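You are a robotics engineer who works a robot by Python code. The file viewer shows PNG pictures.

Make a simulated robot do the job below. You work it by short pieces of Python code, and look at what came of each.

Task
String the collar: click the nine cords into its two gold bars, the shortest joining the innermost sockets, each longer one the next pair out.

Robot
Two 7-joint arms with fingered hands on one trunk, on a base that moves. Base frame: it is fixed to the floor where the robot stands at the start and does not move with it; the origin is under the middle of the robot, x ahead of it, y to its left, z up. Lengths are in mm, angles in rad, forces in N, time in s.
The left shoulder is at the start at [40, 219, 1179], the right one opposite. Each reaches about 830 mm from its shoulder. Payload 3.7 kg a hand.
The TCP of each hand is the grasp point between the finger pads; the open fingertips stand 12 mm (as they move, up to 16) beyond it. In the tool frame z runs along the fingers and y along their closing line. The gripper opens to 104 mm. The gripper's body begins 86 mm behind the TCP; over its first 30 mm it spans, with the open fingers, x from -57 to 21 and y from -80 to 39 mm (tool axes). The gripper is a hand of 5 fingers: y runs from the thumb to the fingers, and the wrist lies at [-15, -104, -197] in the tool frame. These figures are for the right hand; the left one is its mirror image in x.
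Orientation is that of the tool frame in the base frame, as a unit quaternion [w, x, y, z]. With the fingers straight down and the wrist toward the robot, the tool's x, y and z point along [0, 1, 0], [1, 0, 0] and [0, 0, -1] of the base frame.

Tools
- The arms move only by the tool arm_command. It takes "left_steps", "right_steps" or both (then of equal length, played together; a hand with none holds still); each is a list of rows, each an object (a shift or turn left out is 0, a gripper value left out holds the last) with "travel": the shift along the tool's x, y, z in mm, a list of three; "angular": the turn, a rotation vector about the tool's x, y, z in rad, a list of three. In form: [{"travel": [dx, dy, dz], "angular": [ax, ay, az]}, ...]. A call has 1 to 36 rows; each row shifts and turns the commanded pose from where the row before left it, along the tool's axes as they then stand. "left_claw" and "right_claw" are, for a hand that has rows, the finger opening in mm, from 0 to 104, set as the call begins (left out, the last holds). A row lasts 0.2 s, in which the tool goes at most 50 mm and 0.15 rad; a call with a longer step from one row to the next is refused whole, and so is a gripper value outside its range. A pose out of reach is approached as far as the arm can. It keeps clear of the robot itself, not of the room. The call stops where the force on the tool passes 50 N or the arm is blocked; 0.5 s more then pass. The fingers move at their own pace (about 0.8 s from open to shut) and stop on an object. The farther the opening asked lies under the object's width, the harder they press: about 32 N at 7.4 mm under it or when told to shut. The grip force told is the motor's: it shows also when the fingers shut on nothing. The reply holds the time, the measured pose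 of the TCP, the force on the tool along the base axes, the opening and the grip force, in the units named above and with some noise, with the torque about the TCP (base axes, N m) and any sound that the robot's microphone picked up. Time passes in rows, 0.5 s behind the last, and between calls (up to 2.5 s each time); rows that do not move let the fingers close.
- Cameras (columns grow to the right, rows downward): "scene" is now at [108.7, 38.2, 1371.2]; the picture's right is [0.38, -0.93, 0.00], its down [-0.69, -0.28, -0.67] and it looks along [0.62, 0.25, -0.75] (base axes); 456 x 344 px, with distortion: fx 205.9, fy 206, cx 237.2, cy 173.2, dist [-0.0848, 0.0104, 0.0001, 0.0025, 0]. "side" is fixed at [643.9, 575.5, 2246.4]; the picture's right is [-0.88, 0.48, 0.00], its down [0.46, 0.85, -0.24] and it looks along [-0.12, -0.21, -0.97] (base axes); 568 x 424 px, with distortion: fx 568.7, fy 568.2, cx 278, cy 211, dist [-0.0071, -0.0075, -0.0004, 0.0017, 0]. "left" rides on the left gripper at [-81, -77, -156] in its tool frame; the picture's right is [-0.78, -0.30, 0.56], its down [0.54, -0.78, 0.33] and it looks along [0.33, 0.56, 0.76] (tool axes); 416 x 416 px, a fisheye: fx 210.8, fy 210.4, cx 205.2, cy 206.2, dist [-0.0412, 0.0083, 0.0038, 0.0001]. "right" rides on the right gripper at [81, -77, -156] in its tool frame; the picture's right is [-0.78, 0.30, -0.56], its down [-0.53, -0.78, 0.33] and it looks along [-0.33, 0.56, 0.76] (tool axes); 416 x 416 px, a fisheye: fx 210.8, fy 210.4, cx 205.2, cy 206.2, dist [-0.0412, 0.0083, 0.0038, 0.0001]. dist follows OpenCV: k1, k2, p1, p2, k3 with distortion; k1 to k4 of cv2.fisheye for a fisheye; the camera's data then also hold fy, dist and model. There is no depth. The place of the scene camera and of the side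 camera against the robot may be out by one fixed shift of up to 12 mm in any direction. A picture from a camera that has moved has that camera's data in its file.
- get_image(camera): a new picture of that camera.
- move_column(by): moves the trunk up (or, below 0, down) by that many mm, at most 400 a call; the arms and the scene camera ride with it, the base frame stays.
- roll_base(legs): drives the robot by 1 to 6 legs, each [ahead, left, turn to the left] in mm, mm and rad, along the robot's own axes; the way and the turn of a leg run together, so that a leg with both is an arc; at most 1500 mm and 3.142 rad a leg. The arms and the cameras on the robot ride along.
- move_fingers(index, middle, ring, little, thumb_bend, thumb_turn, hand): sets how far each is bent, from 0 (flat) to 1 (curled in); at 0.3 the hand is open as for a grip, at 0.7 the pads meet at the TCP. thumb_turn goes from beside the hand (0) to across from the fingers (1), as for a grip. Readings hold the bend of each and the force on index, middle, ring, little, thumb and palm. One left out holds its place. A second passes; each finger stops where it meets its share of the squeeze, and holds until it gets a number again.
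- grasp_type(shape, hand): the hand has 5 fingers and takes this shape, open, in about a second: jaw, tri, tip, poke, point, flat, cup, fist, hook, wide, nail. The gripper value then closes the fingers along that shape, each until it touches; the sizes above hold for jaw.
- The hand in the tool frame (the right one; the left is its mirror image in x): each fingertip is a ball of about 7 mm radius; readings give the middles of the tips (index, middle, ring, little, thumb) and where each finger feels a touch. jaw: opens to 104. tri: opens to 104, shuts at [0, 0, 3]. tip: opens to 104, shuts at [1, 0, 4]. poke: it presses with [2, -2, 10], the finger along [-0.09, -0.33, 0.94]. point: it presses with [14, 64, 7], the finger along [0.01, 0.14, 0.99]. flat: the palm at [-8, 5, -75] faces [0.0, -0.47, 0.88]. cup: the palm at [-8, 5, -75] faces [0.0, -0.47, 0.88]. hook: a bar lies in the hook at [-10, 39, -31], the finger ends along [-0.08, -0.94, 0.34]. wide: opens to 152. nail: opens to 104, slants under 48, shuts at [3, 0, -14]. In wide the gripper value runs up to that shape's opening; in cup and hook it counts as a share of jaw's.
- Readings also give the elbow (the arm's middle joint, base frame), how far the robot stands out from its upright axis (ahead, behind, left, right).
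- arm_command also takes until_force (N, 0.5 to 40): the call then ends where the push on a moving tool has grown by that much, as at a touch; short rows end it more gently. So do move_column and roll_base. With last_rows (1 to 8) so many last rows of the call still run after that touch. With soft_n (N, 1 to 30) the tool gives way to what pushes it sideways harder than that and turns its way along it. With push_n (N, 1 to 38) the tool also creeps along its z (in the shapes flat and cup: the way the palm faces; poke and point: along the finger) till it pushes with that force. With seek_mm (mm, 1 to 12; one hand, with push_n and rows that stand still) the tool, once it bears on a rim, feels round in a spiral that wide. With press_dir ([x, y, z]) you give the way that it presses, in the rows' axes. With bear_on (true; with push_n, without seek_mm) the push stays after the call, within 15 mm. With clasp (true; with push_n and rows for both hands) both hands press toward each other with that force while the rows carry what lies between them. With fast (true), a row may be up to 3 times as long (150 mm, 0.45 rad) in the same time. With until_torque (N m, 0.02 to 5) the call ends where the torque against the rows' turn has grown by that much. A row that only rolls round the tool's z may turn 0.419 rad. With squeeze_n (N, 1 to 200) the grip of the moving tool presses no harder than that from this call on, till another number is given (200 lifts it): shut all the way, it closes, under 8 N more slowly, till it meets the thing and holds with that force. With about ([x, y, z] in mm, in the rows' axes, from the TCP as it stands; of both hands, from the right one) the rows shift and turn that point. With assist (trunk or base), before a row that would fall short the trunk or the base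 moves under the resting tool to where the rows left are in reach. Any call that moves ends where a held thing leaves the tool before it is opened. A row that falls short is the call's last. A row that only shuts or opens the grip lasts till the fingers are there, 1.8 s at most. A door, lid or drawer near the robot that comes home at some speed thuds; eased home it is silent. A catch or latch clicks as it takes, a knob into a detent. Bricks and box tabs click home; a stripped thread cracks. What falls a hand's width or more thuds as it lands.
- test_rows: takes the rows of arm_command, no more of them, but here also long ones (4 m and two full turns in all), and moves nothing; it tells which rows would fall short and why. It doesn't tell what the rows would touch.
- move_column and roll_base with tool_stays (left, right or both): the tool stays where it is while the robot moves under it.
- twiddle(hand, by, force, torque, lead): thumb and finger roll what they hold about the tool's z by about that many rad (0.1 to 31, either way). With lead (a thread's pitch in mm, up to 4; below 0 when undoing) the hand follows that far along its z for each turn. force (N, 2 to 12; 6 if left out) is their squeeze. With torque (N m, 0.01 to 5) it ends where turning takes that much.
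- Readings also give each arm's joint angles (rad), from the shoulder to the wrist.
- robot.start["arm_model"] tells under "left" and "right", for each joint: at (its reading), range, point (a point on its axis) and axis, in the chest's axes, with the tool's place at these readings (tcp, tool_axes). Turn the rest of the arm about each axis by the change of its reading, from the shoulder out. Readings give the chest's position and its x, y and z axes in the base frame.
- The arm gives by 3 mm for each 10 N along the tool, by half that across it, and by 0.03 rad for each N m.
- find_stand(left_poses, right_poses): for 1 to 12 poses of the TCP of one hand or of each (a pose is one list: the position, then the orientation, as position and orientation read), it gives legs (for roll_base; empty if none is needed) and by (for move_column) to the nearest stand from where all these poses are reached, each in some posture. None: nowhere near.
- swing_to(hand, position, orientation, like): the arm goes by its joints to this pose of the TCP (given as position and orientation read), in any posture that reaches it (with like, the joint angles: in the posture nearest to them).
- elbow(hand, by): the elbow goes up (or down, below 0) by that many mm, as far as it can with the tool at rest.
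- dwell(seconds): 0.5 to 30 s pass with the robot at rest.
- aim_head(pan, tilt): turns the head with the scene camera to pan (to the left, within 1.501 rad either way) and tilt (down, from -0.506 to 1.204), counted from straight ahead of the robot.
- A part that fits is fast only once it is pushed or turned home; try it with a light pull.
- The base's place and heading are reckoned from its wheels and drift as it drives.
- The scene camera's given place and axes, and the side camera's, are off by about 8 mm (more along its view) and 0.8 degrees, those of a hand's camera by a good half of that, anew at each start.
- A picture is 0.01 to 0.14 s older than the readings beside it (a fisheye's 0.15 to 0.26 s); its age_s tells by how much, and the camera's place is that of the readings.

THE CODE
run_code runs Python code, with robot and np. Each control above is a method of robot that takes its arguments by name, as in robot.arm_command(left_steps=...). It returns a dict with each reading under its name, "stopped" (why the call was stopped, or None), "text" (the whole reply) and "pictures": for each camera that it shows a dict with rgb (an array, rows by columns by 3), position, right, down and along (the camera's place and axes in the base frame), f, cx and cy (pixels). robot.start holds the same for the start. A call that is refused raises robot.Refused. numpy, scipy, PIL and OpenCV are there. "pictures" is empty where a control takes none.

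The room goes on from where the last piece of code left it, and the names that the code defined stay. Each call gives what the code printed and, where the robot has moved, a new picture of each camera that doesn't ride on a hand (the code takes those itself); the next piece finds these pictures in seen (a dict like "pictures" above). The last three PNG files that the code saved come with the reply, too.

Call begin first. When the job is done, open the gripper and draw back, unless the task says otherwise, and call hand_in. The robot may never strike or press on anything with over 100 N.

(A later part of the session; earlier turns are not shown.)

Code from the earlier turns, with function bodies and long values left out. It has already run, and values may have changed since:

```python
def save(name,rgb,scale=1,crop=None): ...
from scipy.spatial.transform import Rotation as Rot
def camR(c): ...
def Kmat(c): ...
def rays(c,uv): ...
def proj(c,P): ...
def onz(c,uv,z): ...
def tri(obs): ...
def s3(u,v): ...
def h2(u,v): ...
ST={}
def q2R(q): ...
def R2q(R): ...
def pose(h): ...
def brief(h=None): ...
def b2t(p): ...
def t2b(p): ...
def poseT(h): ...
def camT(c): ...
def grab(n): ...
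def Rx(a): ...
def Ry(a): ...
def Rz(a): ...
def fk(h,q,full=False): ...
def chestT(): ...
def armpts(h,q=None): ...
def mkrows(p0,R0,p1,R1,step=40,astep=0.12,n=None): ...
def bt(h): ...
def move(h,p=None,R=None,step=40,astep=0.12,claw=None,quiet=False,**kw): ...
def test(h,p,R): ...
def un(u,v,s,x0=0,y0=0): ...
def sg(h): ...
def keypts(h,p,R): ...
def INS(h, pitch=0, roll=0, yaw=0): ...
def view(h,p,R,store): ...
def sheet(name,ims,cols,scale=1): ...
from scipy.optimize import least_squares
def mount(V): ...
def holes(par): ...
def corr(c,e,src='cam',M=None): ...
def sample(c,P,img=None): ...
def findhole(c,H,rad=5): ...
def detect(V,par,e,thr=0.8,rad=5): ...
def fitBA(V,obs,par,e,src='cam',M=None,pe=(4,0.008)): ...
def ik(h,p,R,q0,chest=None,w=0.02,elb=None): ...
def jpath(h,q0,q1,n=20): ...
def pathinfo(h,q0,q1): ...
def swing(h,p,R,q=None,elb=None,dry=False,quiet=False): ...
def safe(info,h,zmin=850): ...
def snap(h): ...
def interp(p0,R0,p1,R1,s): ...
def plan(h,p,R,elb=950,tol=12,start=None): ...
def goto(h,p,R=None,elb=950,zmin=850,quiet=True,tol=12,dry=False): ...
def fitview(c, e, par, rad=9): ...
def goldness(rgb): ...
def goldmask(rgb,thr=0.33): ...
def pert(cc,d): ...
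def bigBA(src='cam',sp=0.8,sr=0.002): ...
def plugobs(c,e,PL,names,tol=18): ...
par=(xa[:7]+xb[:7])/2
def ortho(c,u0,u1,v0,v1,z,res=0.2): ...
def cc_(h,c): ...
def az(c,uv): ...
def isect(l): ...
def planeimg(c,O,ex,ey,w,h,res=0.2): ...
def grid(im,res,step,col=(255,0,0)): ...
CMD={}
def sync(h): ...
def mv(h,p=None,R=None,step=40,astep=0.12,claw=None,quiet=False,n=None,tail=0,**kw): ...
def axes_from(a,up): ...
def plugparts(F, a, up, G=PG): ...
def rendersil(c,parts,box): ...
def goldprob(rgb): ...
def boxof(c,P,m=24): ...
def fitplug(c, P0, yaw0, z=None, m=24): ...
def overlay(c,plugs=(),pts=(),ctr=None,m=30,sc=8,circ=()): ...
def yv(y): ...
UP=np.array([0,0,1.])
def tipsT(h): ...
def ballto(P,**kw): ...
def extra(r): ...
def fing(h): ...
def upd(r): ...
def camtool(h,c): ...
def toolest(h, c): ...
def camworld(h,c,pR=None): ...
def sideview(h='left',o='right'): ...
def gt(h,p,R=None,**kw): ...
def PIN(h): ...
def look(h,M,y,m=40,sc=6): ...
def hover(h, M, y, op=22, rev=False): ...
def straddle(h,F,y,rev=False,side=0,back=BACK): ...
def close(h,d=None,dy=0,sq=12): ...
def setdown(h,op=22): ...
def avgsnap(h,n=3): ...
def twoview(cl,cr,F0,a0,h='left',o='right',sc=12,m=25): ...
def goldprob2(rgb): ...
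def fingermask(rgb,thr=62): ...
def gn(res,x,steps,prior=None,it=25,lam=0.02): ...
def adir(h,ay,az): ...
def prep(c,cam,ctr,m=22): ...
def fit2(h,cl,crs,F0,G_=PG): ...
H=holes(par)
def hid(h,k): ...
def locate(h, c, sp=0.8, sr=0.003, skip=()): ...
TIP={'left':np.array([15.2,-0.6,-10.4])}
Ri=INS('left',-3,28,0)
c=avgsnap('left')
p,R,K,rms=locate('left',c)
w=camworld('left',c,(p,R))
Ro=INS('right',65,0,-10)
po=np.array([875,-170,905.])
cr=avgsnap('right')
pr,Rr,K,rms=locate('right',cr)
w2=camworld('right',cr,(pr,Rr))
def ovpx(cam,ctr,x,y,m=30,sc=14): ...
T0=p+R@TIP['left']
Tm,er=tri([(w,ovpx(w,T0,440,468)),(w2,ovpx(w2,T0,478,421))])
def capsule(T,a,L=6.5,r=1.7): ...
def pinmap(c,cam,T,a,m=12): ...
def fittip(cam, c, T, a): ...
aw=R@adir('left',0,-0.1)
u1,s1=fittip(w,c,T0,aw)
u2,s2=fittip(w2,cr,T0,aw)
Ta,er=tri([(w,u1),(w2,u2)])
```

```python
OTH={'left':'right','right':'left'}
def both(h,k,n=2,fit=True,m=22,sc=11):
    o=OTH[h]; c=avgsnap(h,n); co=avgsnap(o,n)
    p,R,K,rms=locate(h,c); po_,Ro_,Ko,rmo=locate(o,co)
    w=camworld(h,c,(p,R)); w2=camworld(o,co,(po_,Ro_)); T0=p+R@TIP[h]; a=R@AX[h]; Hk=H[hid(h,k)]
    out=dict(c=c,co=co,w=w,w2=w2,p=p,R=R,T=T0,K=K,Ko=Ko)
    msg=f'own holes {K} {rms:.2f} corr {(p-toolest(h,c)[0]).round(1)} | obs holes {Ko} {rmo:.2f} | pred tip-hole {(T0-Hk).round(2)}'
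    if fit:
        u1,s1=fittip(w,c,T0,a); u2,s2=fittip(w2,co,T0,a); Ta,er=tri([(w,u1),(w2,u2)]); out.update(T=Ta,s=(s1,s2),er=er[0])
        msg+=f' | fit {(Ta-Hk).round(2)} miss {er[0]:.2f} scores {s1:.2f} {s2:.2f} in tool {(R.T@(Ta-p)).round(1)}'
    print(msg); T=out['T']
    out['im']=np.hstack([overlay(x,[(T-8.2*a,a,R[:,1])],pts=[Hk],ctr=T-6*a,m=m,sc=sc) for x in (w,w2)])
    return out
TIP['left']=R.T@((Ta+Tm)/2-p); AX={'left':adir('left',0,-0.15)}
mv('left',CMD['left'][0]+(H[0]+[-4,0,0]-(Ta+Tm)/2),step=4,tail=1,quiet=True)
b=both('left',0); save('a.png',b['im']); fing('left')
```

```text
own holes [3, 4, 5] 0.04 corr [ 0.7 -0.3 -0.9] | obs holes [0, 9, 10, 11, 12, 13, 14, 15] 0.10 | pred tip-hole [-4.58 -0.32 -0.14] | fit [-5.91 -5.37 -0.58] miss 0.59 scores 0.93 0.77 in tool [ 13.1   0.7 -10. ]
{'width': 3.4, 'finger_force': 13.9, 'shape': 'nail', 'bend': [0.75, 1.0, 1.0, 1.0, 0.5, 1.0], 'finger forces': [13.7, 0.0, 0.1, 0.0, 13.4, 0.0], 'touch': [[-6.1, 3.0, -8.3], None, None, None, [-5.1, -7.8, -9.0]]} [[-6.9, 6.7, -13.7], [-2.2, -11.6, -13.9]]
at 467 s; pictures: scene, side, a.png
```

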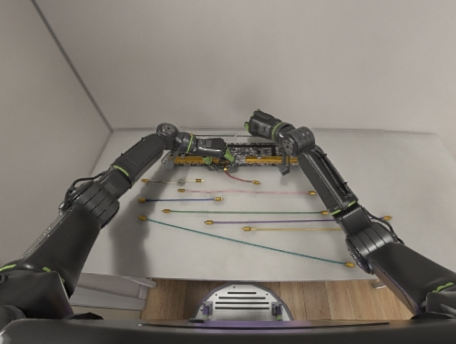

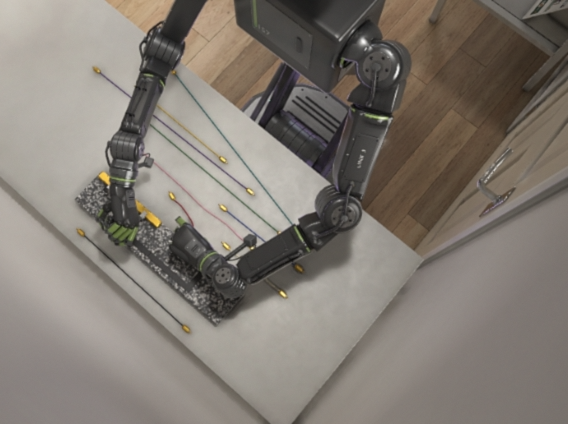

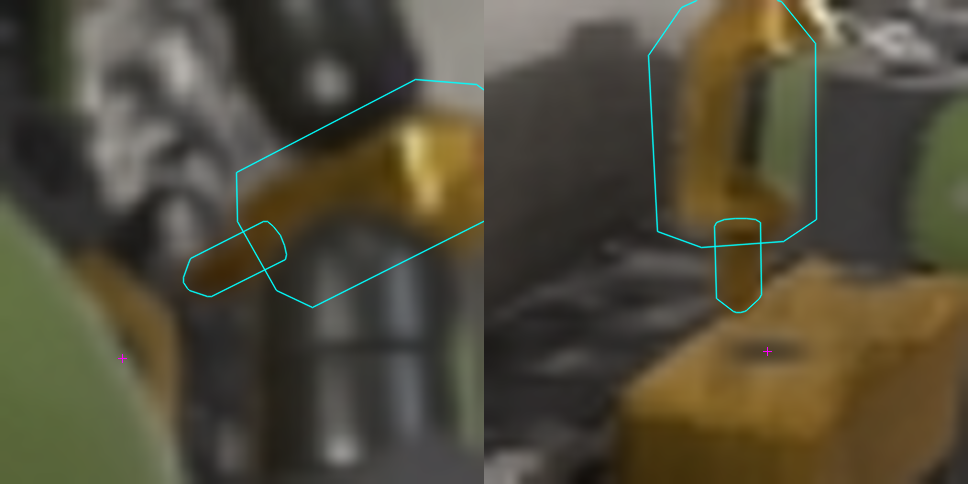

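```python
o=[]
for i in range(3):
    upd(robot.dwell(seconds=1.5)); print(b2t(ST['left_contact_force']).round(2),ST['left_ft_torque']); fing('left')
    b=both('left',0,n=1,m=30,sc=7); o.append(b['im'])
save('a.png',np.vstack(o[::2])); save('b.png',b['co']['rgb'],5,(140,0,320,110))
```

```text
[ 0.15 -0.17 -0.2 ] [0.04, -0.02, 0.01]
{'width': 3.4, 'finger_force': 13.4, 'shape': 'nail', 'bend': [0.75, 1.0, 1.0, 1.0, 0.5, 1.0], 'finger forces': [14.7, 0.0, 0.0, 0.0, 14.9, 0.1], 'touch': [[-7.0, 3.2, -8.4], None, None, None, [-3.8, -7.7, -9.1]]} [[-7.6, 8.0, -13.7], [-2.2, -11.6, -13.9]]
own holes [3, 4, 5] 0.04 corr [ 0.7 -0.2 -1.1] | obs holes [0, 9, 10, 11, 12, 13, 14, 15] 0.09 | pred tip-hole [-4.5  -0.26 -0.25] | fit [-6.77 -4.81 -1.08] miss 0.17 scores 0.94 0.78 in tool [12.2  0.1 -9.8]
[-0.38 -0.71 -0.1 ] [-0.02, 0.02, -0.01]
{'width': 3.6, 'finger_force': 14.3, 'shape': 'nail', 'bend': [0.75, 1.0, 1.0, 1.0, 0.5, 1.0], 'finger forces': [12.6, 0.0, 0.0, 0.0, 11.9, 0.0], 'touch': [[-4.9, 3.7, -7.8], None, None, None, [-4.2, -5.7, -12.2]]} [[-3.5, 7.6, -14.0], [-6.7, -10.9, -15.1]]
own holes [3, 4, 5] 0.05 corr [ 0.8 -0.2 -1.1] | obs holes [9, 10, 11, 12, 13, 14, 15] 0.08 | pred tip-hole [-4.47 -0.26 -0.27] | fit [-5.78 -1.72 -1.47] miss 0.26 scores 0.86 0.83 in tool [ 13.1  -2.8 -11. ]
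[-0.23 -0.87 -1.1 ] [0.02, 0.0, 0.02]
{'width': 3.2, 'finger_force': 13.3, 'shape': 'nail', 'bend': [0.75, 1.0, 1.0, 1.0, 0.5, 1.0], 'finger forces': [14.9, 0.0, 0.0, 0.1, 14.2, 0.0], 'touch': [[-2.5, 3.2, -7.6], None, None, None, [-4.6, -5.9, -11.1]]} [[-4.4, 8.7, -12.7], [-4.9, -11.4, -15.8]]
own holes [3, 4, 5] 0.05 corr [ 0.7 -0.2 -1.1] | obs holes [0, 9, 10, 11, 12, 13, 14, 15] 0.08 | pred tip-hole [-4.49 -0.24 -0.26] | fit [-5.32 -2.07 -0.92] miss 0.68 scores 0.83 0.84 in tool [ 13.5  -2.2 -11.3]
at 475 s; pictures: scene, side, a.png, b.png
```

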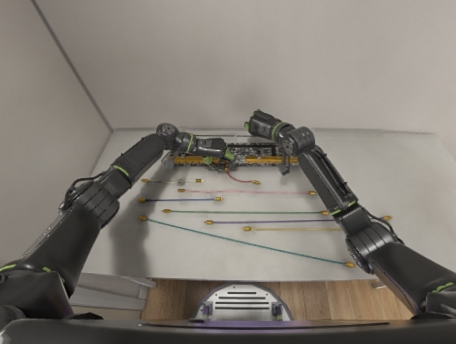

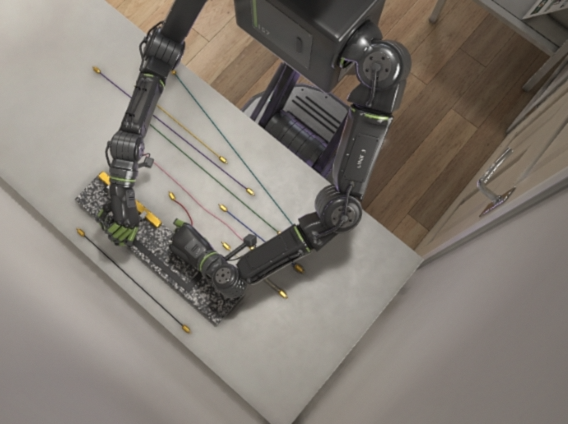

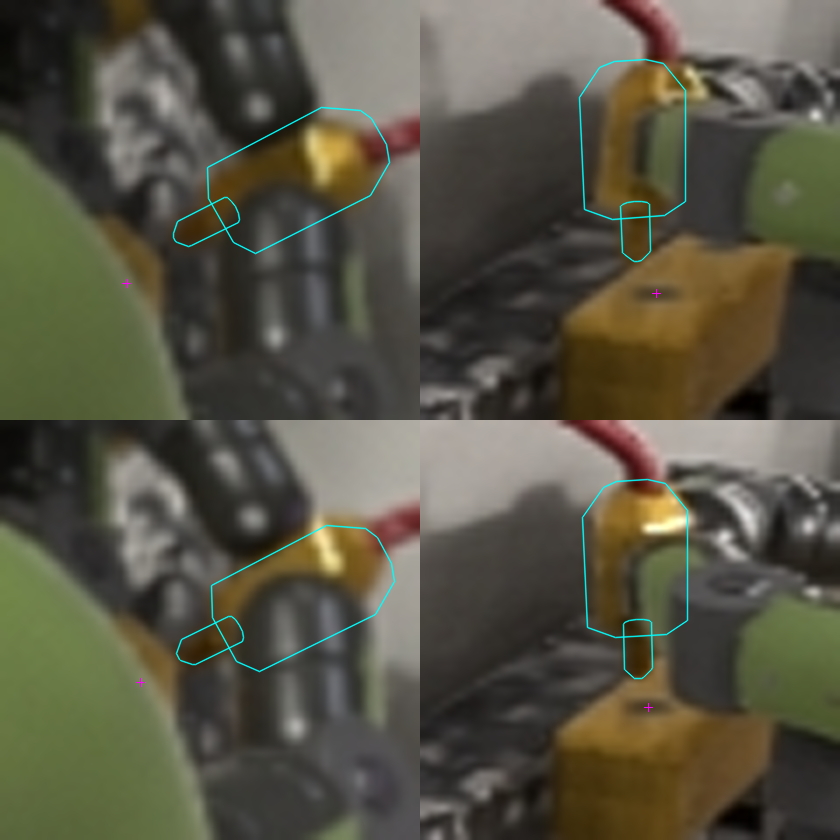

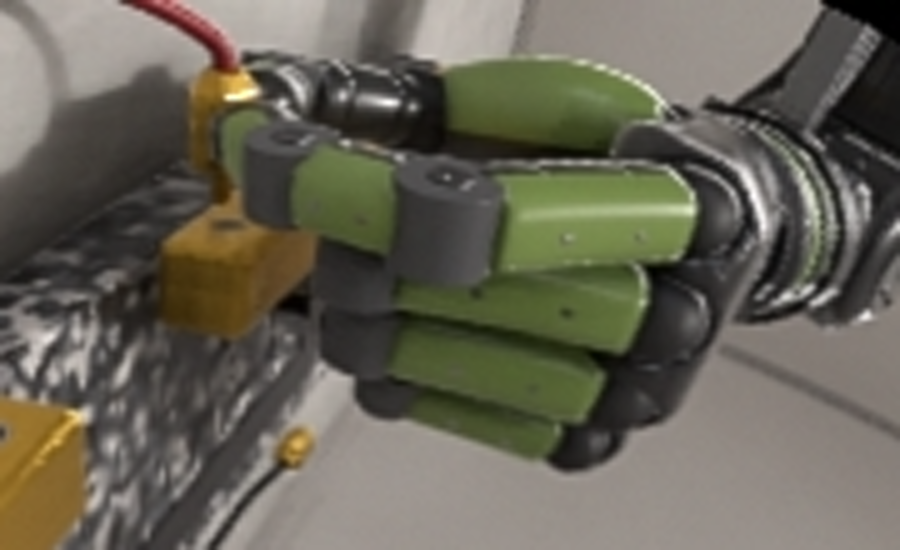

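```python
mv('left',CMD['left'][0]+[-5,0,0],claw=0,squeeze_n=6,tail=4,quiet=True)
o=[]
for i in range(4):
    upd(robot.dwell(seconds=1.5)); fing('left')
    b=both('left',0,n=1,m=30,sc=7); o.append(b['im'])
save('a.png',np.vstack([o[0],o[-1]]))
```

```text
{'width': 4.5, 'finger_force': 5.9, 'shape': 'nail', 'bend': [0.75, 1.0, 1.0, 1.0, 0.5, 1.0], 'finger forces': [6.1, 0.0, 0.0, 0.1, 6.6, 0.0], 'touch': [[-0.2, 3.3, -9.1], None, None, None, [-1.3, -8.7, -11.7]]} [[-3.3, 7.6, -13.0], [-1.8, -12.7, -14.4]]
own holes [3, 4, 5] 0.04 corr [ 1.  -0.3 -1.4] | obs holes [0, 9, 10, 11, 12, 13, 14, 15] 0.10 | pred tip-hole [-8.58 -0.57 -0.52] | fit [-7.5  -1.96 -1.78] miss 0.10 scores 0.93 0.85 in tool [ 15.5  -2.9 -11.1]
{'width': 4.5, 'finger_force': 5.7, 'shape': 'nail', 'bend': [0.75, 1.0, 1.0, 1.0, 0.5, 1.0], 'finger forces': [6.1, 0.0, 0.0, 0.1, 6.6, 0.1], 'touch': [[-0.5, 2.9, -9.4], None, None, None, [-1.4, -9.1, -11.1]]} [[-3.3, 7.6, -13.0], [-1.8, -12.7, -14.4]]
own holes [3, 4, 5] 0.05 corr [ 0.9 -0.3 -1.4] | obs holes [0, 9, 10, 11, 12, 13, 14, 15] 0.09 | pred tip-hole [-8.6  -0.56 -0.47] | fit [-7.72 -2.26 -1.63] miss 0.04 scores 0.93 0.84 in tool [ 15.3  -2.6 -11. ]
{'width': 3.8, 'finger_force': 6.2, 'shape': 'nail', 'bend': [0.75, 1.0, 1.0, 1.0, 0.5, 1.0], 'finger forces': [5.3, 0.0, 0.1, 0.0, 6.2, 0.1], 'touch': [[-0.9, 2.9, -9.0], None, None, None, [-1.2, -7.2, -8.8]]} [[-4.0, 8.9, -13.4], [-3.0, -12.5, -14.5]]
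own holes [3, 4, 5] 0.05 corr [ 1.  -0.3 -1.4] | obs holes [0, 9, 10, 11, 12, 13, 14, 15] 0.09 | pred tip-hole [-8.58 -0.57 -0.47] | fit [-7.84 -2.38 -1.59] miss 0.02 scores 0.94 0.83 in tool [ 15.1  -2.5 -11. ]
{'width': 3.8, 'finger_force': 5.6, 'shape': 'nail', 'bend': [0.75, 1.0, 1.0, 1.0, 0.5, 1.0], 'finger forces': [5.3, 0.1, 0.1, 0.0, 6.2, 0.0], 'touch': [[-0.9, 3.0, -8.7], None, None, None, [-1.0, -6.6, -9.0]]} [[-4.0, 8.9, -13.4], [-3.0, -12.5, -14.5]]
own holes [3, 4, 5] 0.04 corr [ 0.9 -0.3 -1.4] | obs holes [0, 9, 10, 11, 12, 13, 14, 15] 0.10 | pred tip-hole [-8.6  -0.57 -0.47] | fit [-7.83 -2.38 -1.55] miss 0.06 scores 0.93 0.82 in tool [ 15.2  -2.4 -11. ]
at 486 s; pictures: scene, side, a.png
```

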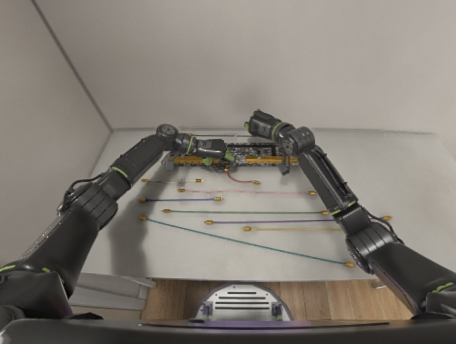

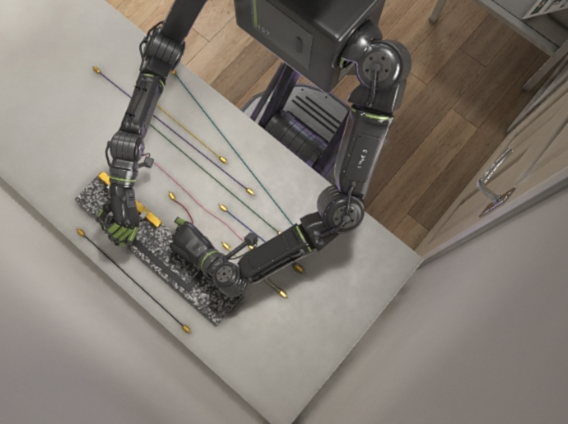

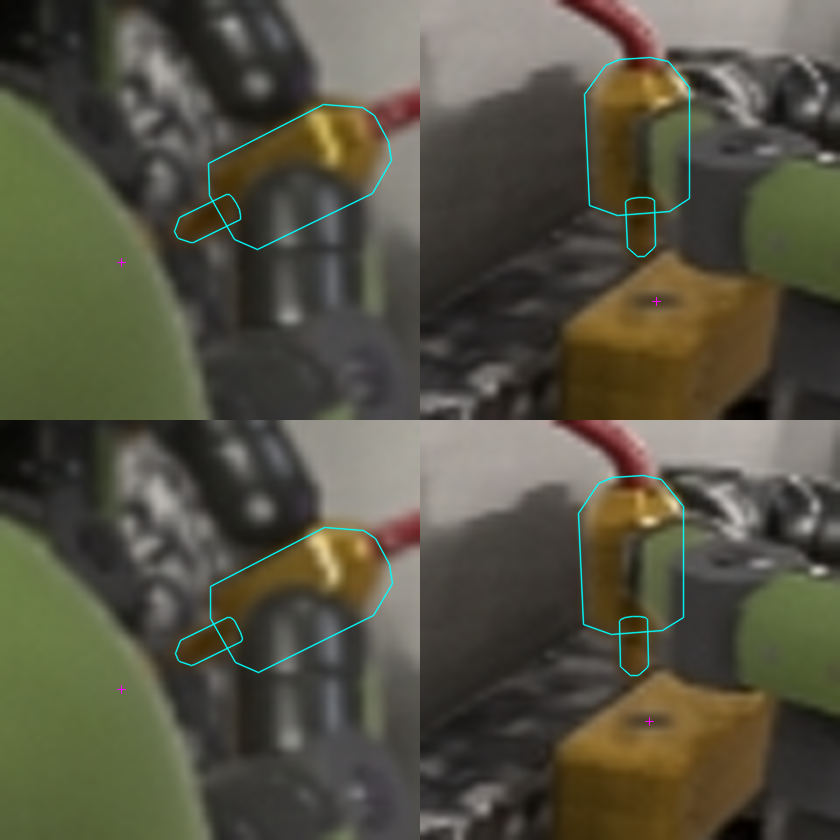

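```python
TIP['left']=b['R'].T@(b['T']-b['p'])
mv('left',CMD['left'][0]+(H[0]+[-3.5,0,0]-b['T']),step=3,tail=1,quiet=True)
b1=both('left',0); 
d=b1['p']+b1['R']@TIP['left']-H[0]; print('using',d)
mv('left',CMD['left'][0]-d*[0,1,1],tail=1,quiet=True)
r=mv('left',CMD['left'][0]+[-d[0]+10,0,0],step=1,until_force=3); print(r['text'].split('\n')[-1],extra(r)); fing('left')
b2=both('left',0,fit=False)
save('a.png',np.vstack([b1['im'],b2['im']]))
```

```text
own holes [3, 4, 5] 0.03 corr [ 0.3 -0.1 -1.5] | obs holes [0, 9, 10, 11, 12, 13, 14, 15] 0.08 | pred tip-hole [-3.73 -0.08  0.04] | fit [-2.91  0.38  0.26] miss 0.02 scores 0.82 0.86 in tool [ 16.   -2.8 -11.5]
using [-3.73 -0.08  0.04]
left p [743.  -51.7 825. ] x [ 1.   -0.02 -0.05] z [-0.06 -0.47 -0.88] F [-2.  -0.1 -0.7] w 3.9 gf 6.3 elb [ 491.  210. 1024.] j [ 0.92  0.36 -0.99  0.81  2.1  -1.23 -1.59] stop stopped in row 9 (left hand): the force on the tool changed by as much as was asked; the commanded pose now lies on the row's line, as far along as the tool got
   err [-8.2 -1.7 -0.6] [ 4.  3. -0.] {}
stopped in row 9 (left hand): the force on the tool changed by as much as was asked; the commanded pose now lies on the row's line, as far along as the tool got {}
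{'width': 3.9, 'finger_force': 6.3, 'shape': 'nail', 'bend': [0.75, 1.0, 1.0, 1.0, 0.5, 1.0], 'finger forces': [5.8, 0.0, 0.1, 0.0, 6.1, 0.0], 'touch': [[-0.9, 3.0, -9.3], None, None, None, [-2.1, -7.4, -8.7]]} [[-4.0, 8.9, -13.4], [-3.0, -12.5, -14.5]]
own holes [3, 4, 5] 0.06 corr [ 0.2 -0.3 -1.5] | obs holes [9, 10, 11, 12, 13, 14, 15] 0.08 | pred tip-hole [2.47 0.14 0.09]
at 491 s; pictures: scene, side, a.png
```

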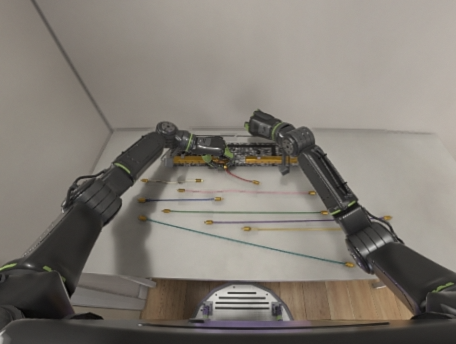

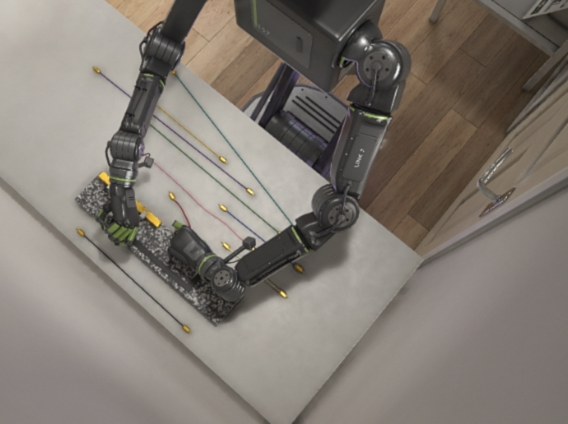

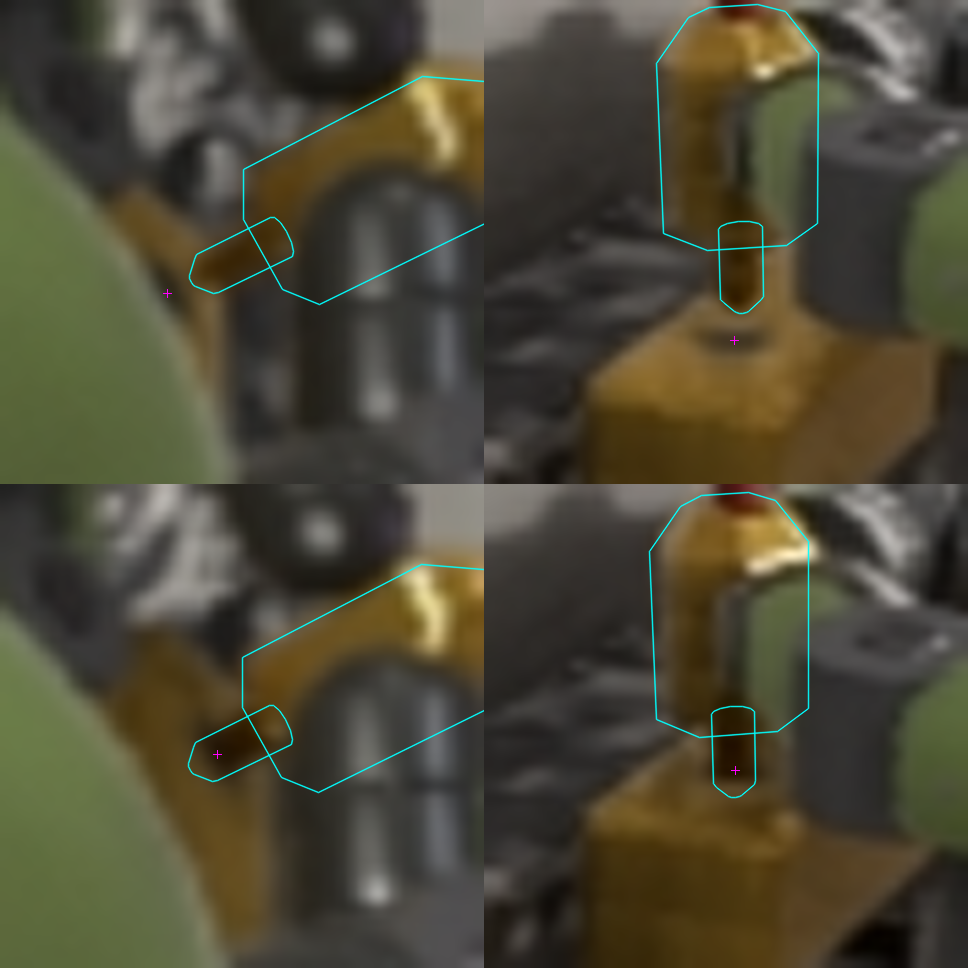

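```python
def tailtext(r): 
    L=r['text'].split('\n'); i=[j for j,x in enumerate(L) if x.startswith('head pan')][0]; return L[i+1:]+[x for x in L[:i] if 'sound' in x or 'click' in x]
r=mv('left',CMD['left'][0]+[6.5,0,0],step=0.7,until_force=8,claw=0,squeeze_n=11); print(tailtext(r)); fing('left')
b2=both('left',0,fit=False)
save('a.png',b2['im'])
```

```text
left p [746.1 -52.9 823.7] x [ 1.   -0.03 -0.05] z [-0.06 -0.47 -0.88] F [-9.   0.2  0.8] w 3.8 gf 11.4 elb [ 497.  203. 1024.] j [ 0.93  0.34 -0.98  0.76  2.1  -1.24 -1.61] stop None
   err [-3.4 -1.2 -1.3] [ 0.  1. -2.] {}
[]
{'width': 3.8, 'finger_force': 11.4, 'shape': 'nail', 'bend': [0.75, 1.0, 1.0, 1.0, 0.5, 1.0], 'finger forces': [12.0, 0.0, 0.0, 0.0, 13.5, 0.1], 'touch': [[-0.6, 2.5, -9.5], None, None, None, [-3.4, -7.1, -7.9]]} [[-3.4, 7.3, -14.1], [-4.9, -12.0, -14.8]]
own holes [3, 4, 5] 0.04 corr [ 0.6  0.2 -1. ] | obs holes [9, 10, 11, 12, 13, 14, 15] 0.09 | pred tip-hole [ 5.8  -0.42 -0.26]
at 495 s; pictures: scene, side, a.png
```

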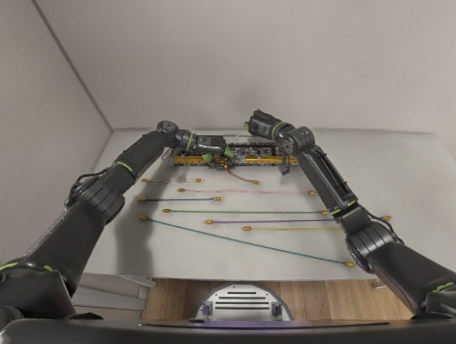

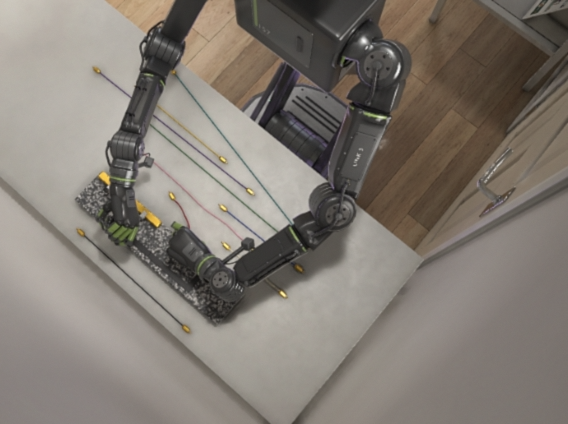

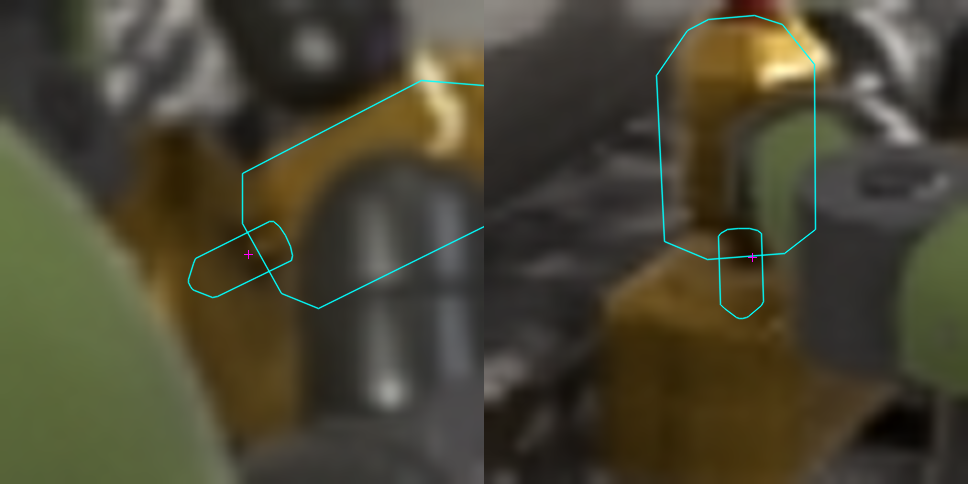

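```python
o0=locate('right',b2['co'])[0]
r=mv('left',CMD['left'][0]+[3,0,0],step=0.5,until_force=7,claw=0,squeeze_n=18,tail=2); print(tailtext(r)); fing('left')
b3=both('left',0,fit=False); print('observer vs holes moved',locate('right',b3['co'])[0]-o0)
save('a.png',b3['im'])
```

```text
left p [746.1 -52.6 824.5] x [ 1.   -0.01 -0.05] z [-0.05 -0.47 -0.88] F [-6.7 -0.9  2.2] w 2.9 gf 18.2 elb [ 496.  207. 1023.] j [ 0.92  0.35 -0.98  0.78  2.09 -1.23 -1.59] stop stopped in row 7 (left hand): the force on the tool changed by as much as was asked; the commanded pose now lies on the row's line, as far along as the tool got
   err [-6.4 -0.9 -0.5] [-0.  1. 10.] {}
["stopped in row 7 (left hand): the force on the tool changed by as much as was asked; the commanded pose now lies on the row's line, as far along as the tool got"]
{'width': 2.9, 'finger_force': 18.2, 'shape': 'nail', 'bend': [0.75, 1.0, 1.0, 1.0, 0.5, 1.0], 'finger forces': [18.7, 0.0, 0.0, 0.1, 23.2, 0.1], 'touch': [[-2.8, 2.3, -8.7], None, None, None, [-3.8, -7.0, -6.9]]} [[-3.4, 7.3, -14.1], [-3.6, -11.2, -13.4]]
own holes [3, 4, 5] 0.05 corr [ 1.   0.2 -1.8] | obs holes [9, 10, 11, 12, 13, 14, 15] 0.08 | pred tip-hole [ 6.24 -0.48 -0.19]
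observer vs holes moved [ 0.07 -0.12 -0.12]
at 498 s; pictures: scene, side, a.png
```

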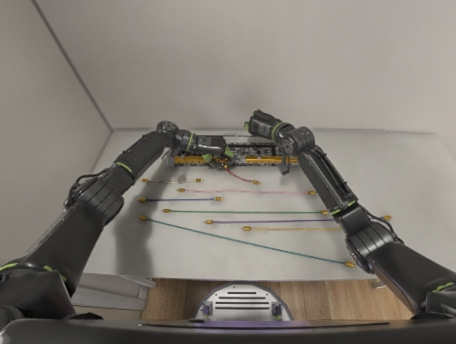

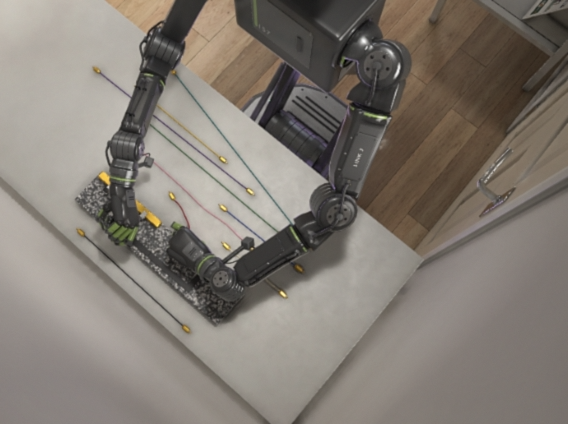

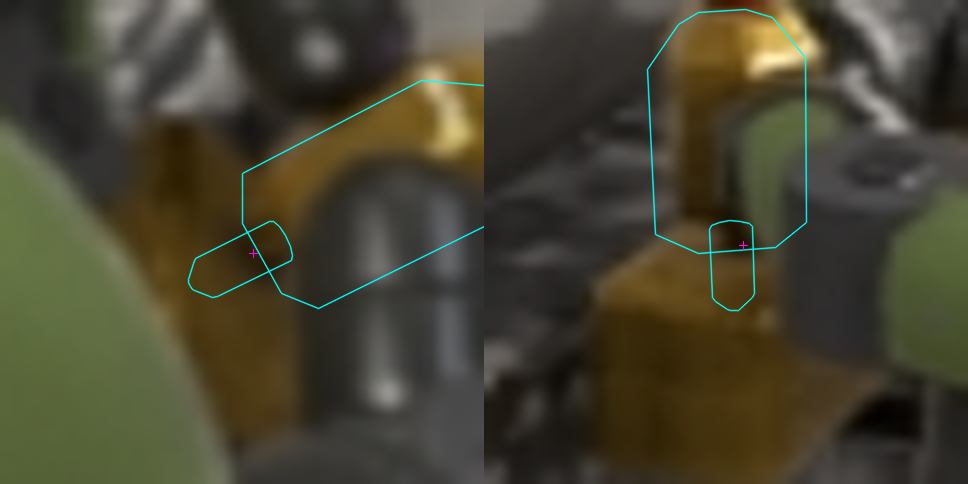

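```python
b=both('left',0,n=3,fit=False)
U=np.array([np.cos(par[3]),np.sin(par[3]),0])
def gam(im,g=0.65): return np.clip((im/255.)**g*270,0,255).astype(np.uint8)
save('a.png',gam(np.hstack([overlay(x,[(H[0]-3.5*U,U,b['R'][:,1])],pts=[H[0],H[0]-23.7*U],ctr=H[0]-12*U,m=28,sc=13) for x in (b['w'],b['w2'])])))
print(b2t(ST['left_contact_force']),b2t(ST['left_ft_torque']))
```

```text
own holes [3, 4, 5] 0.05 corr [ 0.9  0.2 -1.8] | obs holes [9, 10, 11, 12, 13, 14, 15] 0.08 | pred tip-hole [ 6.11 -0.47 -0.27]
[-7.42 -0.85  1.8 ] [ 0.1  -0.1   0.26]
at 499 s; pictures: scene, side, a.png
```

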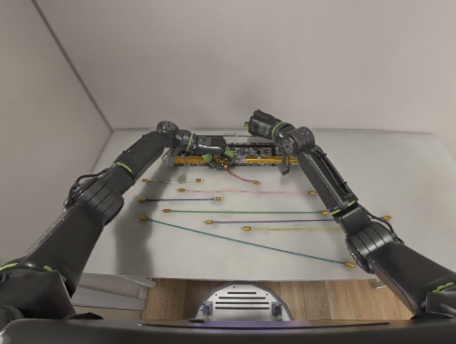

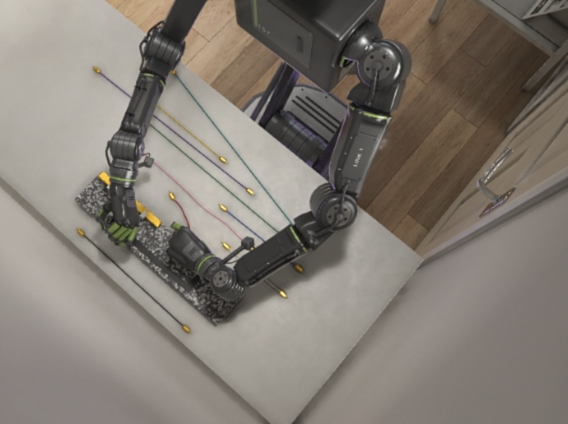

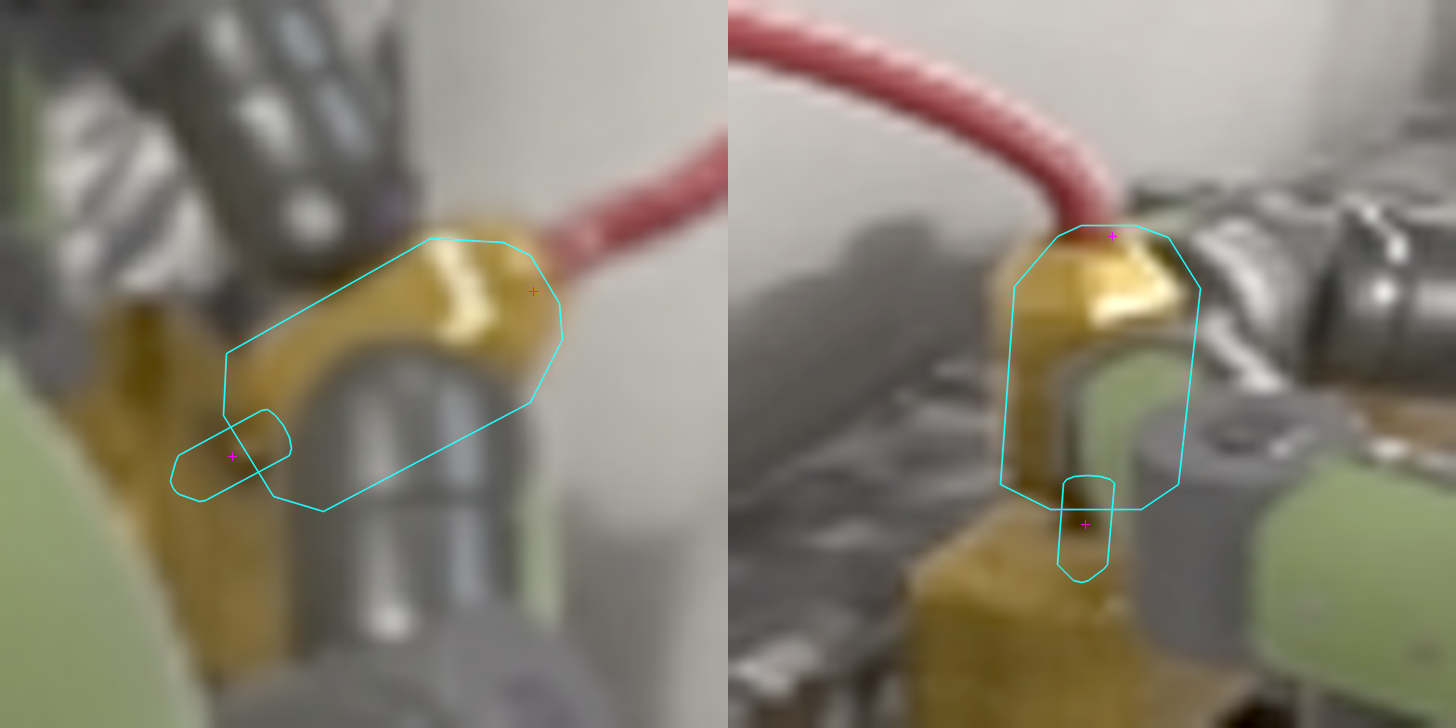

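```python
def wrench(h):
    F=b2t(ST[h+'_contact_force']); T=b2t(ST[h+'_ft_torque'])
    return f'F {F.round(1)} T {T.round(2)}'+(f' lever v {-T[2]/F[0]*1000:.0f} z {T[1]/F[0]*1000:.0f}' if abs(F[0])>3 else '')
mv('left',CMD['left'][0]+[-2.2,0,0],claw=0,squeeze_n=7,tail=3,quiet=True); print(wrench('left'))
piv=np.array([-2,-2,-9.5]); Rn=INS('left',3,28,6)
mv('left',CMD['left'][0]+CMD['left'][1]@piv-Rn@piv,Rn,astep=0.03,tail=3,quiet=True); print(wrench('left')); fing('left')
b=both('left',0,n=2,fit=False)
def seatview(b,k,h,gap=0,m=28,sc=11):
    Hk=H[hid(h,k)]
    return gam(np.hstack([overlay(x,[(Hk-gap*U,U,b['R'][:,1])],pts=[Hk],ctr=Hk-12*U,m=m,sc=sc) for x in (b['w'],b['w2'])]))
save('a.png',seatview(b,0,'left',3.5))
```

```text
F [-5.8  0.8  0.5] T [ 0.14 -0.09  0.21] lever v 36 z 15
F [-3.7 -0.8 -1.4] T [0.   0.   0.01] lever v 3 z -0
{'width': 3.8, 'finger_force': 7.2, 'shape': 'nail', 'bend': [0.75, 1.0, 1.0, 1.0, 0.5, 1.0], 'finger forces': [8.5, 0.0, 0.1, 0.1, 9.3, 0.0], 'touch': [[-0.5, 2.7, -7.4], None, None, None, [-0.2, -8.2, -9.7]]} [[-4.6, 8.6, -13.7], [-2.1, -11.7, -14.4]]
own holes [3, 4, 5] 0.04 corr [ 1.9 -0.4 -1. ] | obs holes [9, 10, 11, 12, 13, 14, 15] 0.09 | pred tip-hole [3.95 1.56 0.59]
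at 502 s; pictures: scene, side, a.png
```

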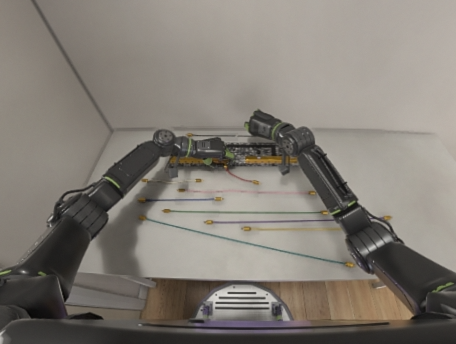

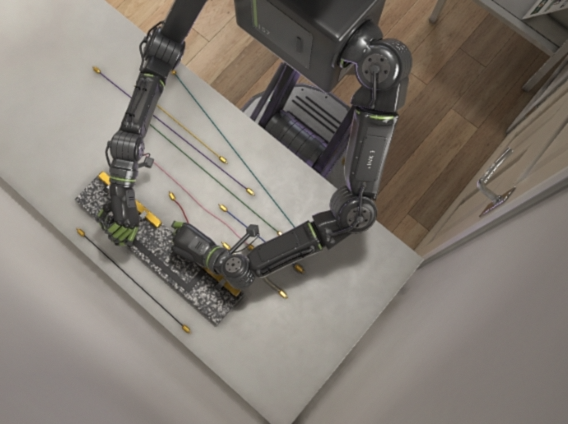

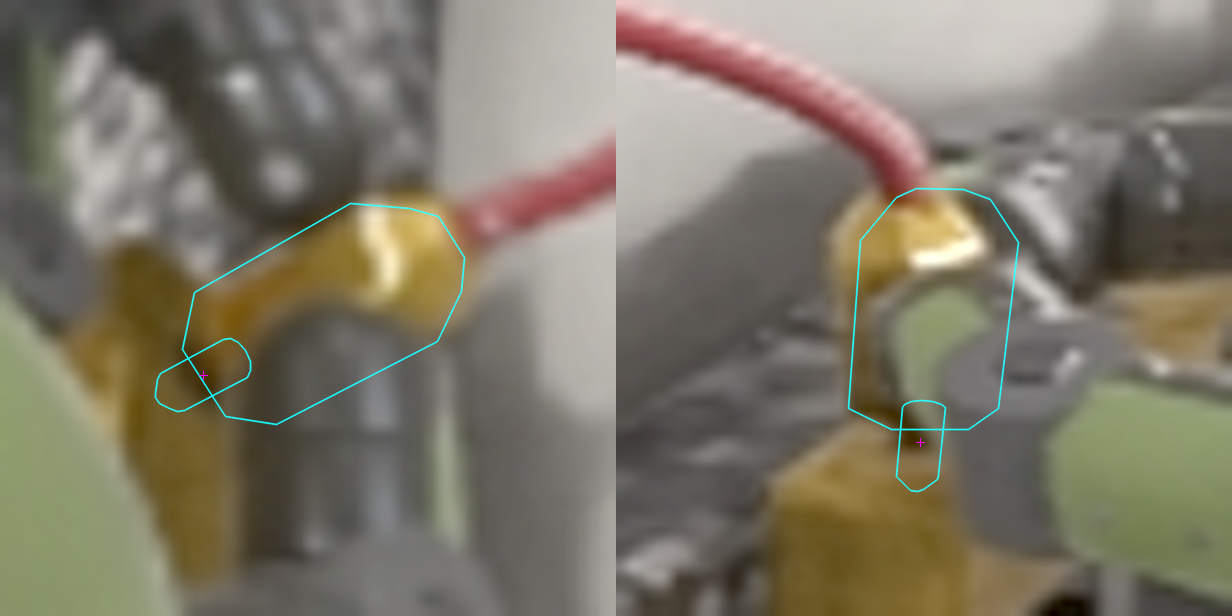

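```python
ctr=H[0]-12*U
Pr,er=tri([(b['w'],ovpx(b['w'],ctr,458,232,28,11)),(b['w2'],ovpx(b['w2'],ctr,906-616,200,28,11))]); print('rear-hole',Pr-H[0],er)
d=(Pr-H[0])*[0,1,1]*0.6
mv('left',CMD['left'][0]-d,tail=3,quiet=True); print(wrench('left'))
r=mv('left',CMD['left'][0]+[6,0,0],step=0.6,until_force=9,claw=0,squeeze_n=12,tail=2,quiet=True); print(tailtext(r),wrench('left')); fing('left')
b=both('left',0,n=2,fit=False); save('a.png',seatview(b,0,'left',0))
```

```text
rear-hole [-24.05  -3.16  -1.86] [0.08158995158554838, 0.08158995158570072]
F [-3.8 -1.1 -2.5] T [0.01 0.02 0.  ] lever v 0 z -5
[] F [-8.3 -1.4 -0.9] T [ 0.   -0.05  0.04] lever v 5 z 7
{'width': 4.1, 'finger_force': 11.8, 'shape': 'nail', 'bend': [0.75, 1.0, 1.0, 1.0, 0.5, 1.0], 'finger forces': [12.7, 0.0, 0.1, 0.0, 12.7, 0.0], 'touch': [[-0.9, 3.4, -8.9], None, None, None, [-2.8, -8.0, -10.6]]} [[-4.6, 8.6, -13.7], [-4.9, -11.7, -15.3]]
own holes [3, 4, 5, 9, 10] 0.02 corr [ 0.4 -0.2 -1.2] | obs holes [9, 10, 11, 12, 13, 14, 15] 0.09 | pred tip-hole [8.56 1.56 1.4 ]
at 507 s; pictures: scene, side, a.png
```

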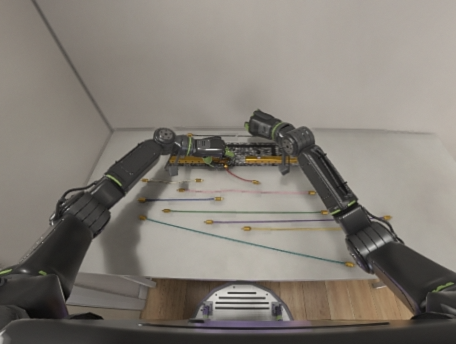

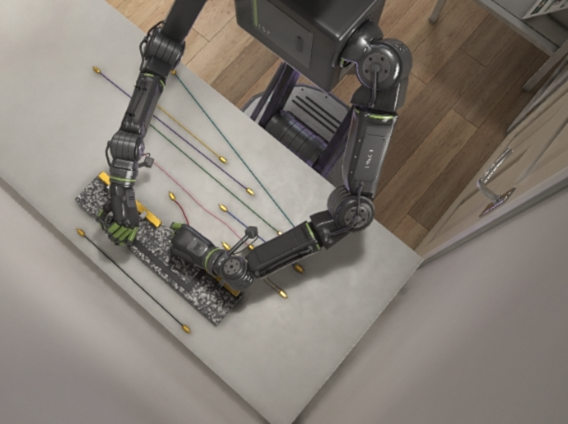

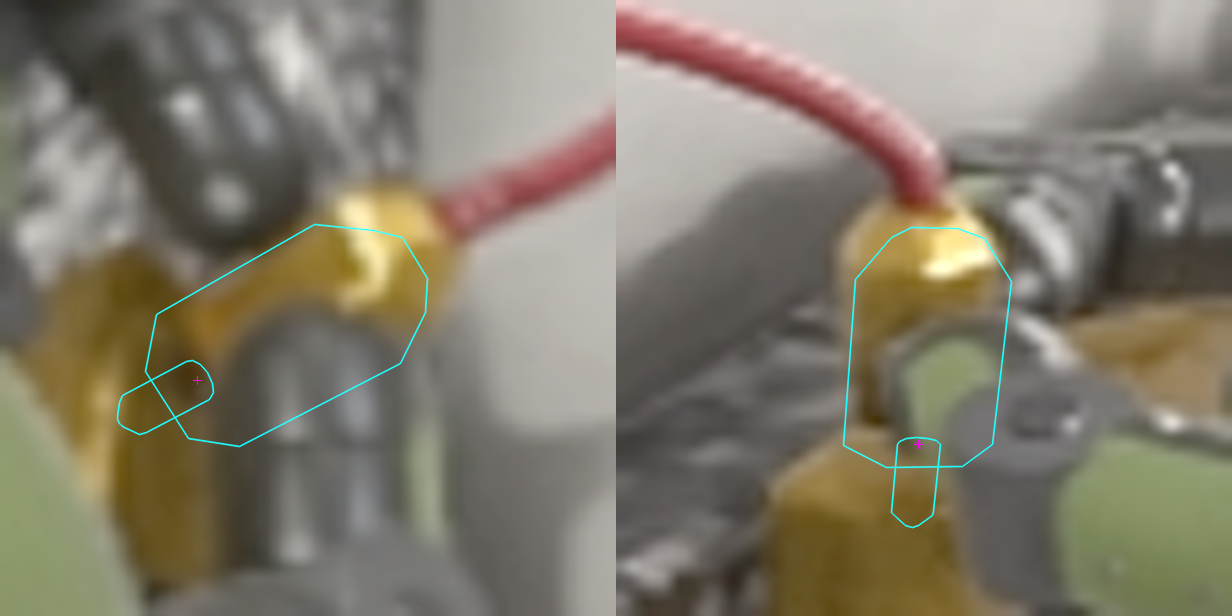

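```python
SOUNDS=[]
def upd(r):
    ST.clear(); ST.update({k:v for k,v in r.items() if k not in('pictures',)})
    for x in r['text'].split('\n'):
        if any(s in x.lower() for s in('sound','click','thud','crack','heard','microphone')): SOUNDS.append((r.get('t'),x)); print('   SOUND:',x)
    return r
for i in range(6):
    mv('left',CMD['left'][0]+[-1.2,0,0],tail=3,quiet=True); print(i,wrench('left'),poseT('left')[0].round(1))
b=both('left',0,n=2,fit=False); save('a.png',seatview(b,0,'left',0)); fing('left')
```

```text
0 F [-5.2 -1.2 -1.2] T [-0.   -0.01  0.02] lever v 4 z 2 [751.3 -52.1 823.7]
1 F [-1.1 -0.5 -2.4] T [-0.02  0.02  0.02] [751.3 -51.8 823.7]
2 F [ 1.8 -0.7 -3. ] T [-0.02  0.03 -0.01] [751.  -51.5 823.8]
3 F [ 2.8 -0.2 -1.4] T [-0.04  0.06 -0.01] [749.1 -50.3 825.3]
4 F [-1.  -2.2 -1.3] T [-0.    0.04  0.05] [746.  -51.7 824.3]
5 F [ 1.2 -2.3 -0.6] T [-0.   -0.01 -0.02] [746.4 -51.2 824.1]
own holes [3, 4, 5, 9, 10] 0.04 corr [ 0.4 -0.4 -1.4] | obs holes [9, 10, 11, 12, 13, 14, 15] 0.08 | pred tip-hole [4.08 2.73 1.2 ]
{'width': 3.9, 'finger_force': 12.6, 'shape': 'nail', 'bend': [0.75, 1.0, 1.0, 1.0, 0.5, 1.0], 'finger forces': [13.4, 0.1, 0.1, 0.0, 12.0, 0.0], 'touch': [[-1.2, 2.5, -8.4], None, None, None, [-0.5, -8.1, -9.3]]} [[-4.6, 8.6, -13.7], [-1.0, -13.1, -14.2]]
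at 514 s; pictures: scene, side, a.png
```

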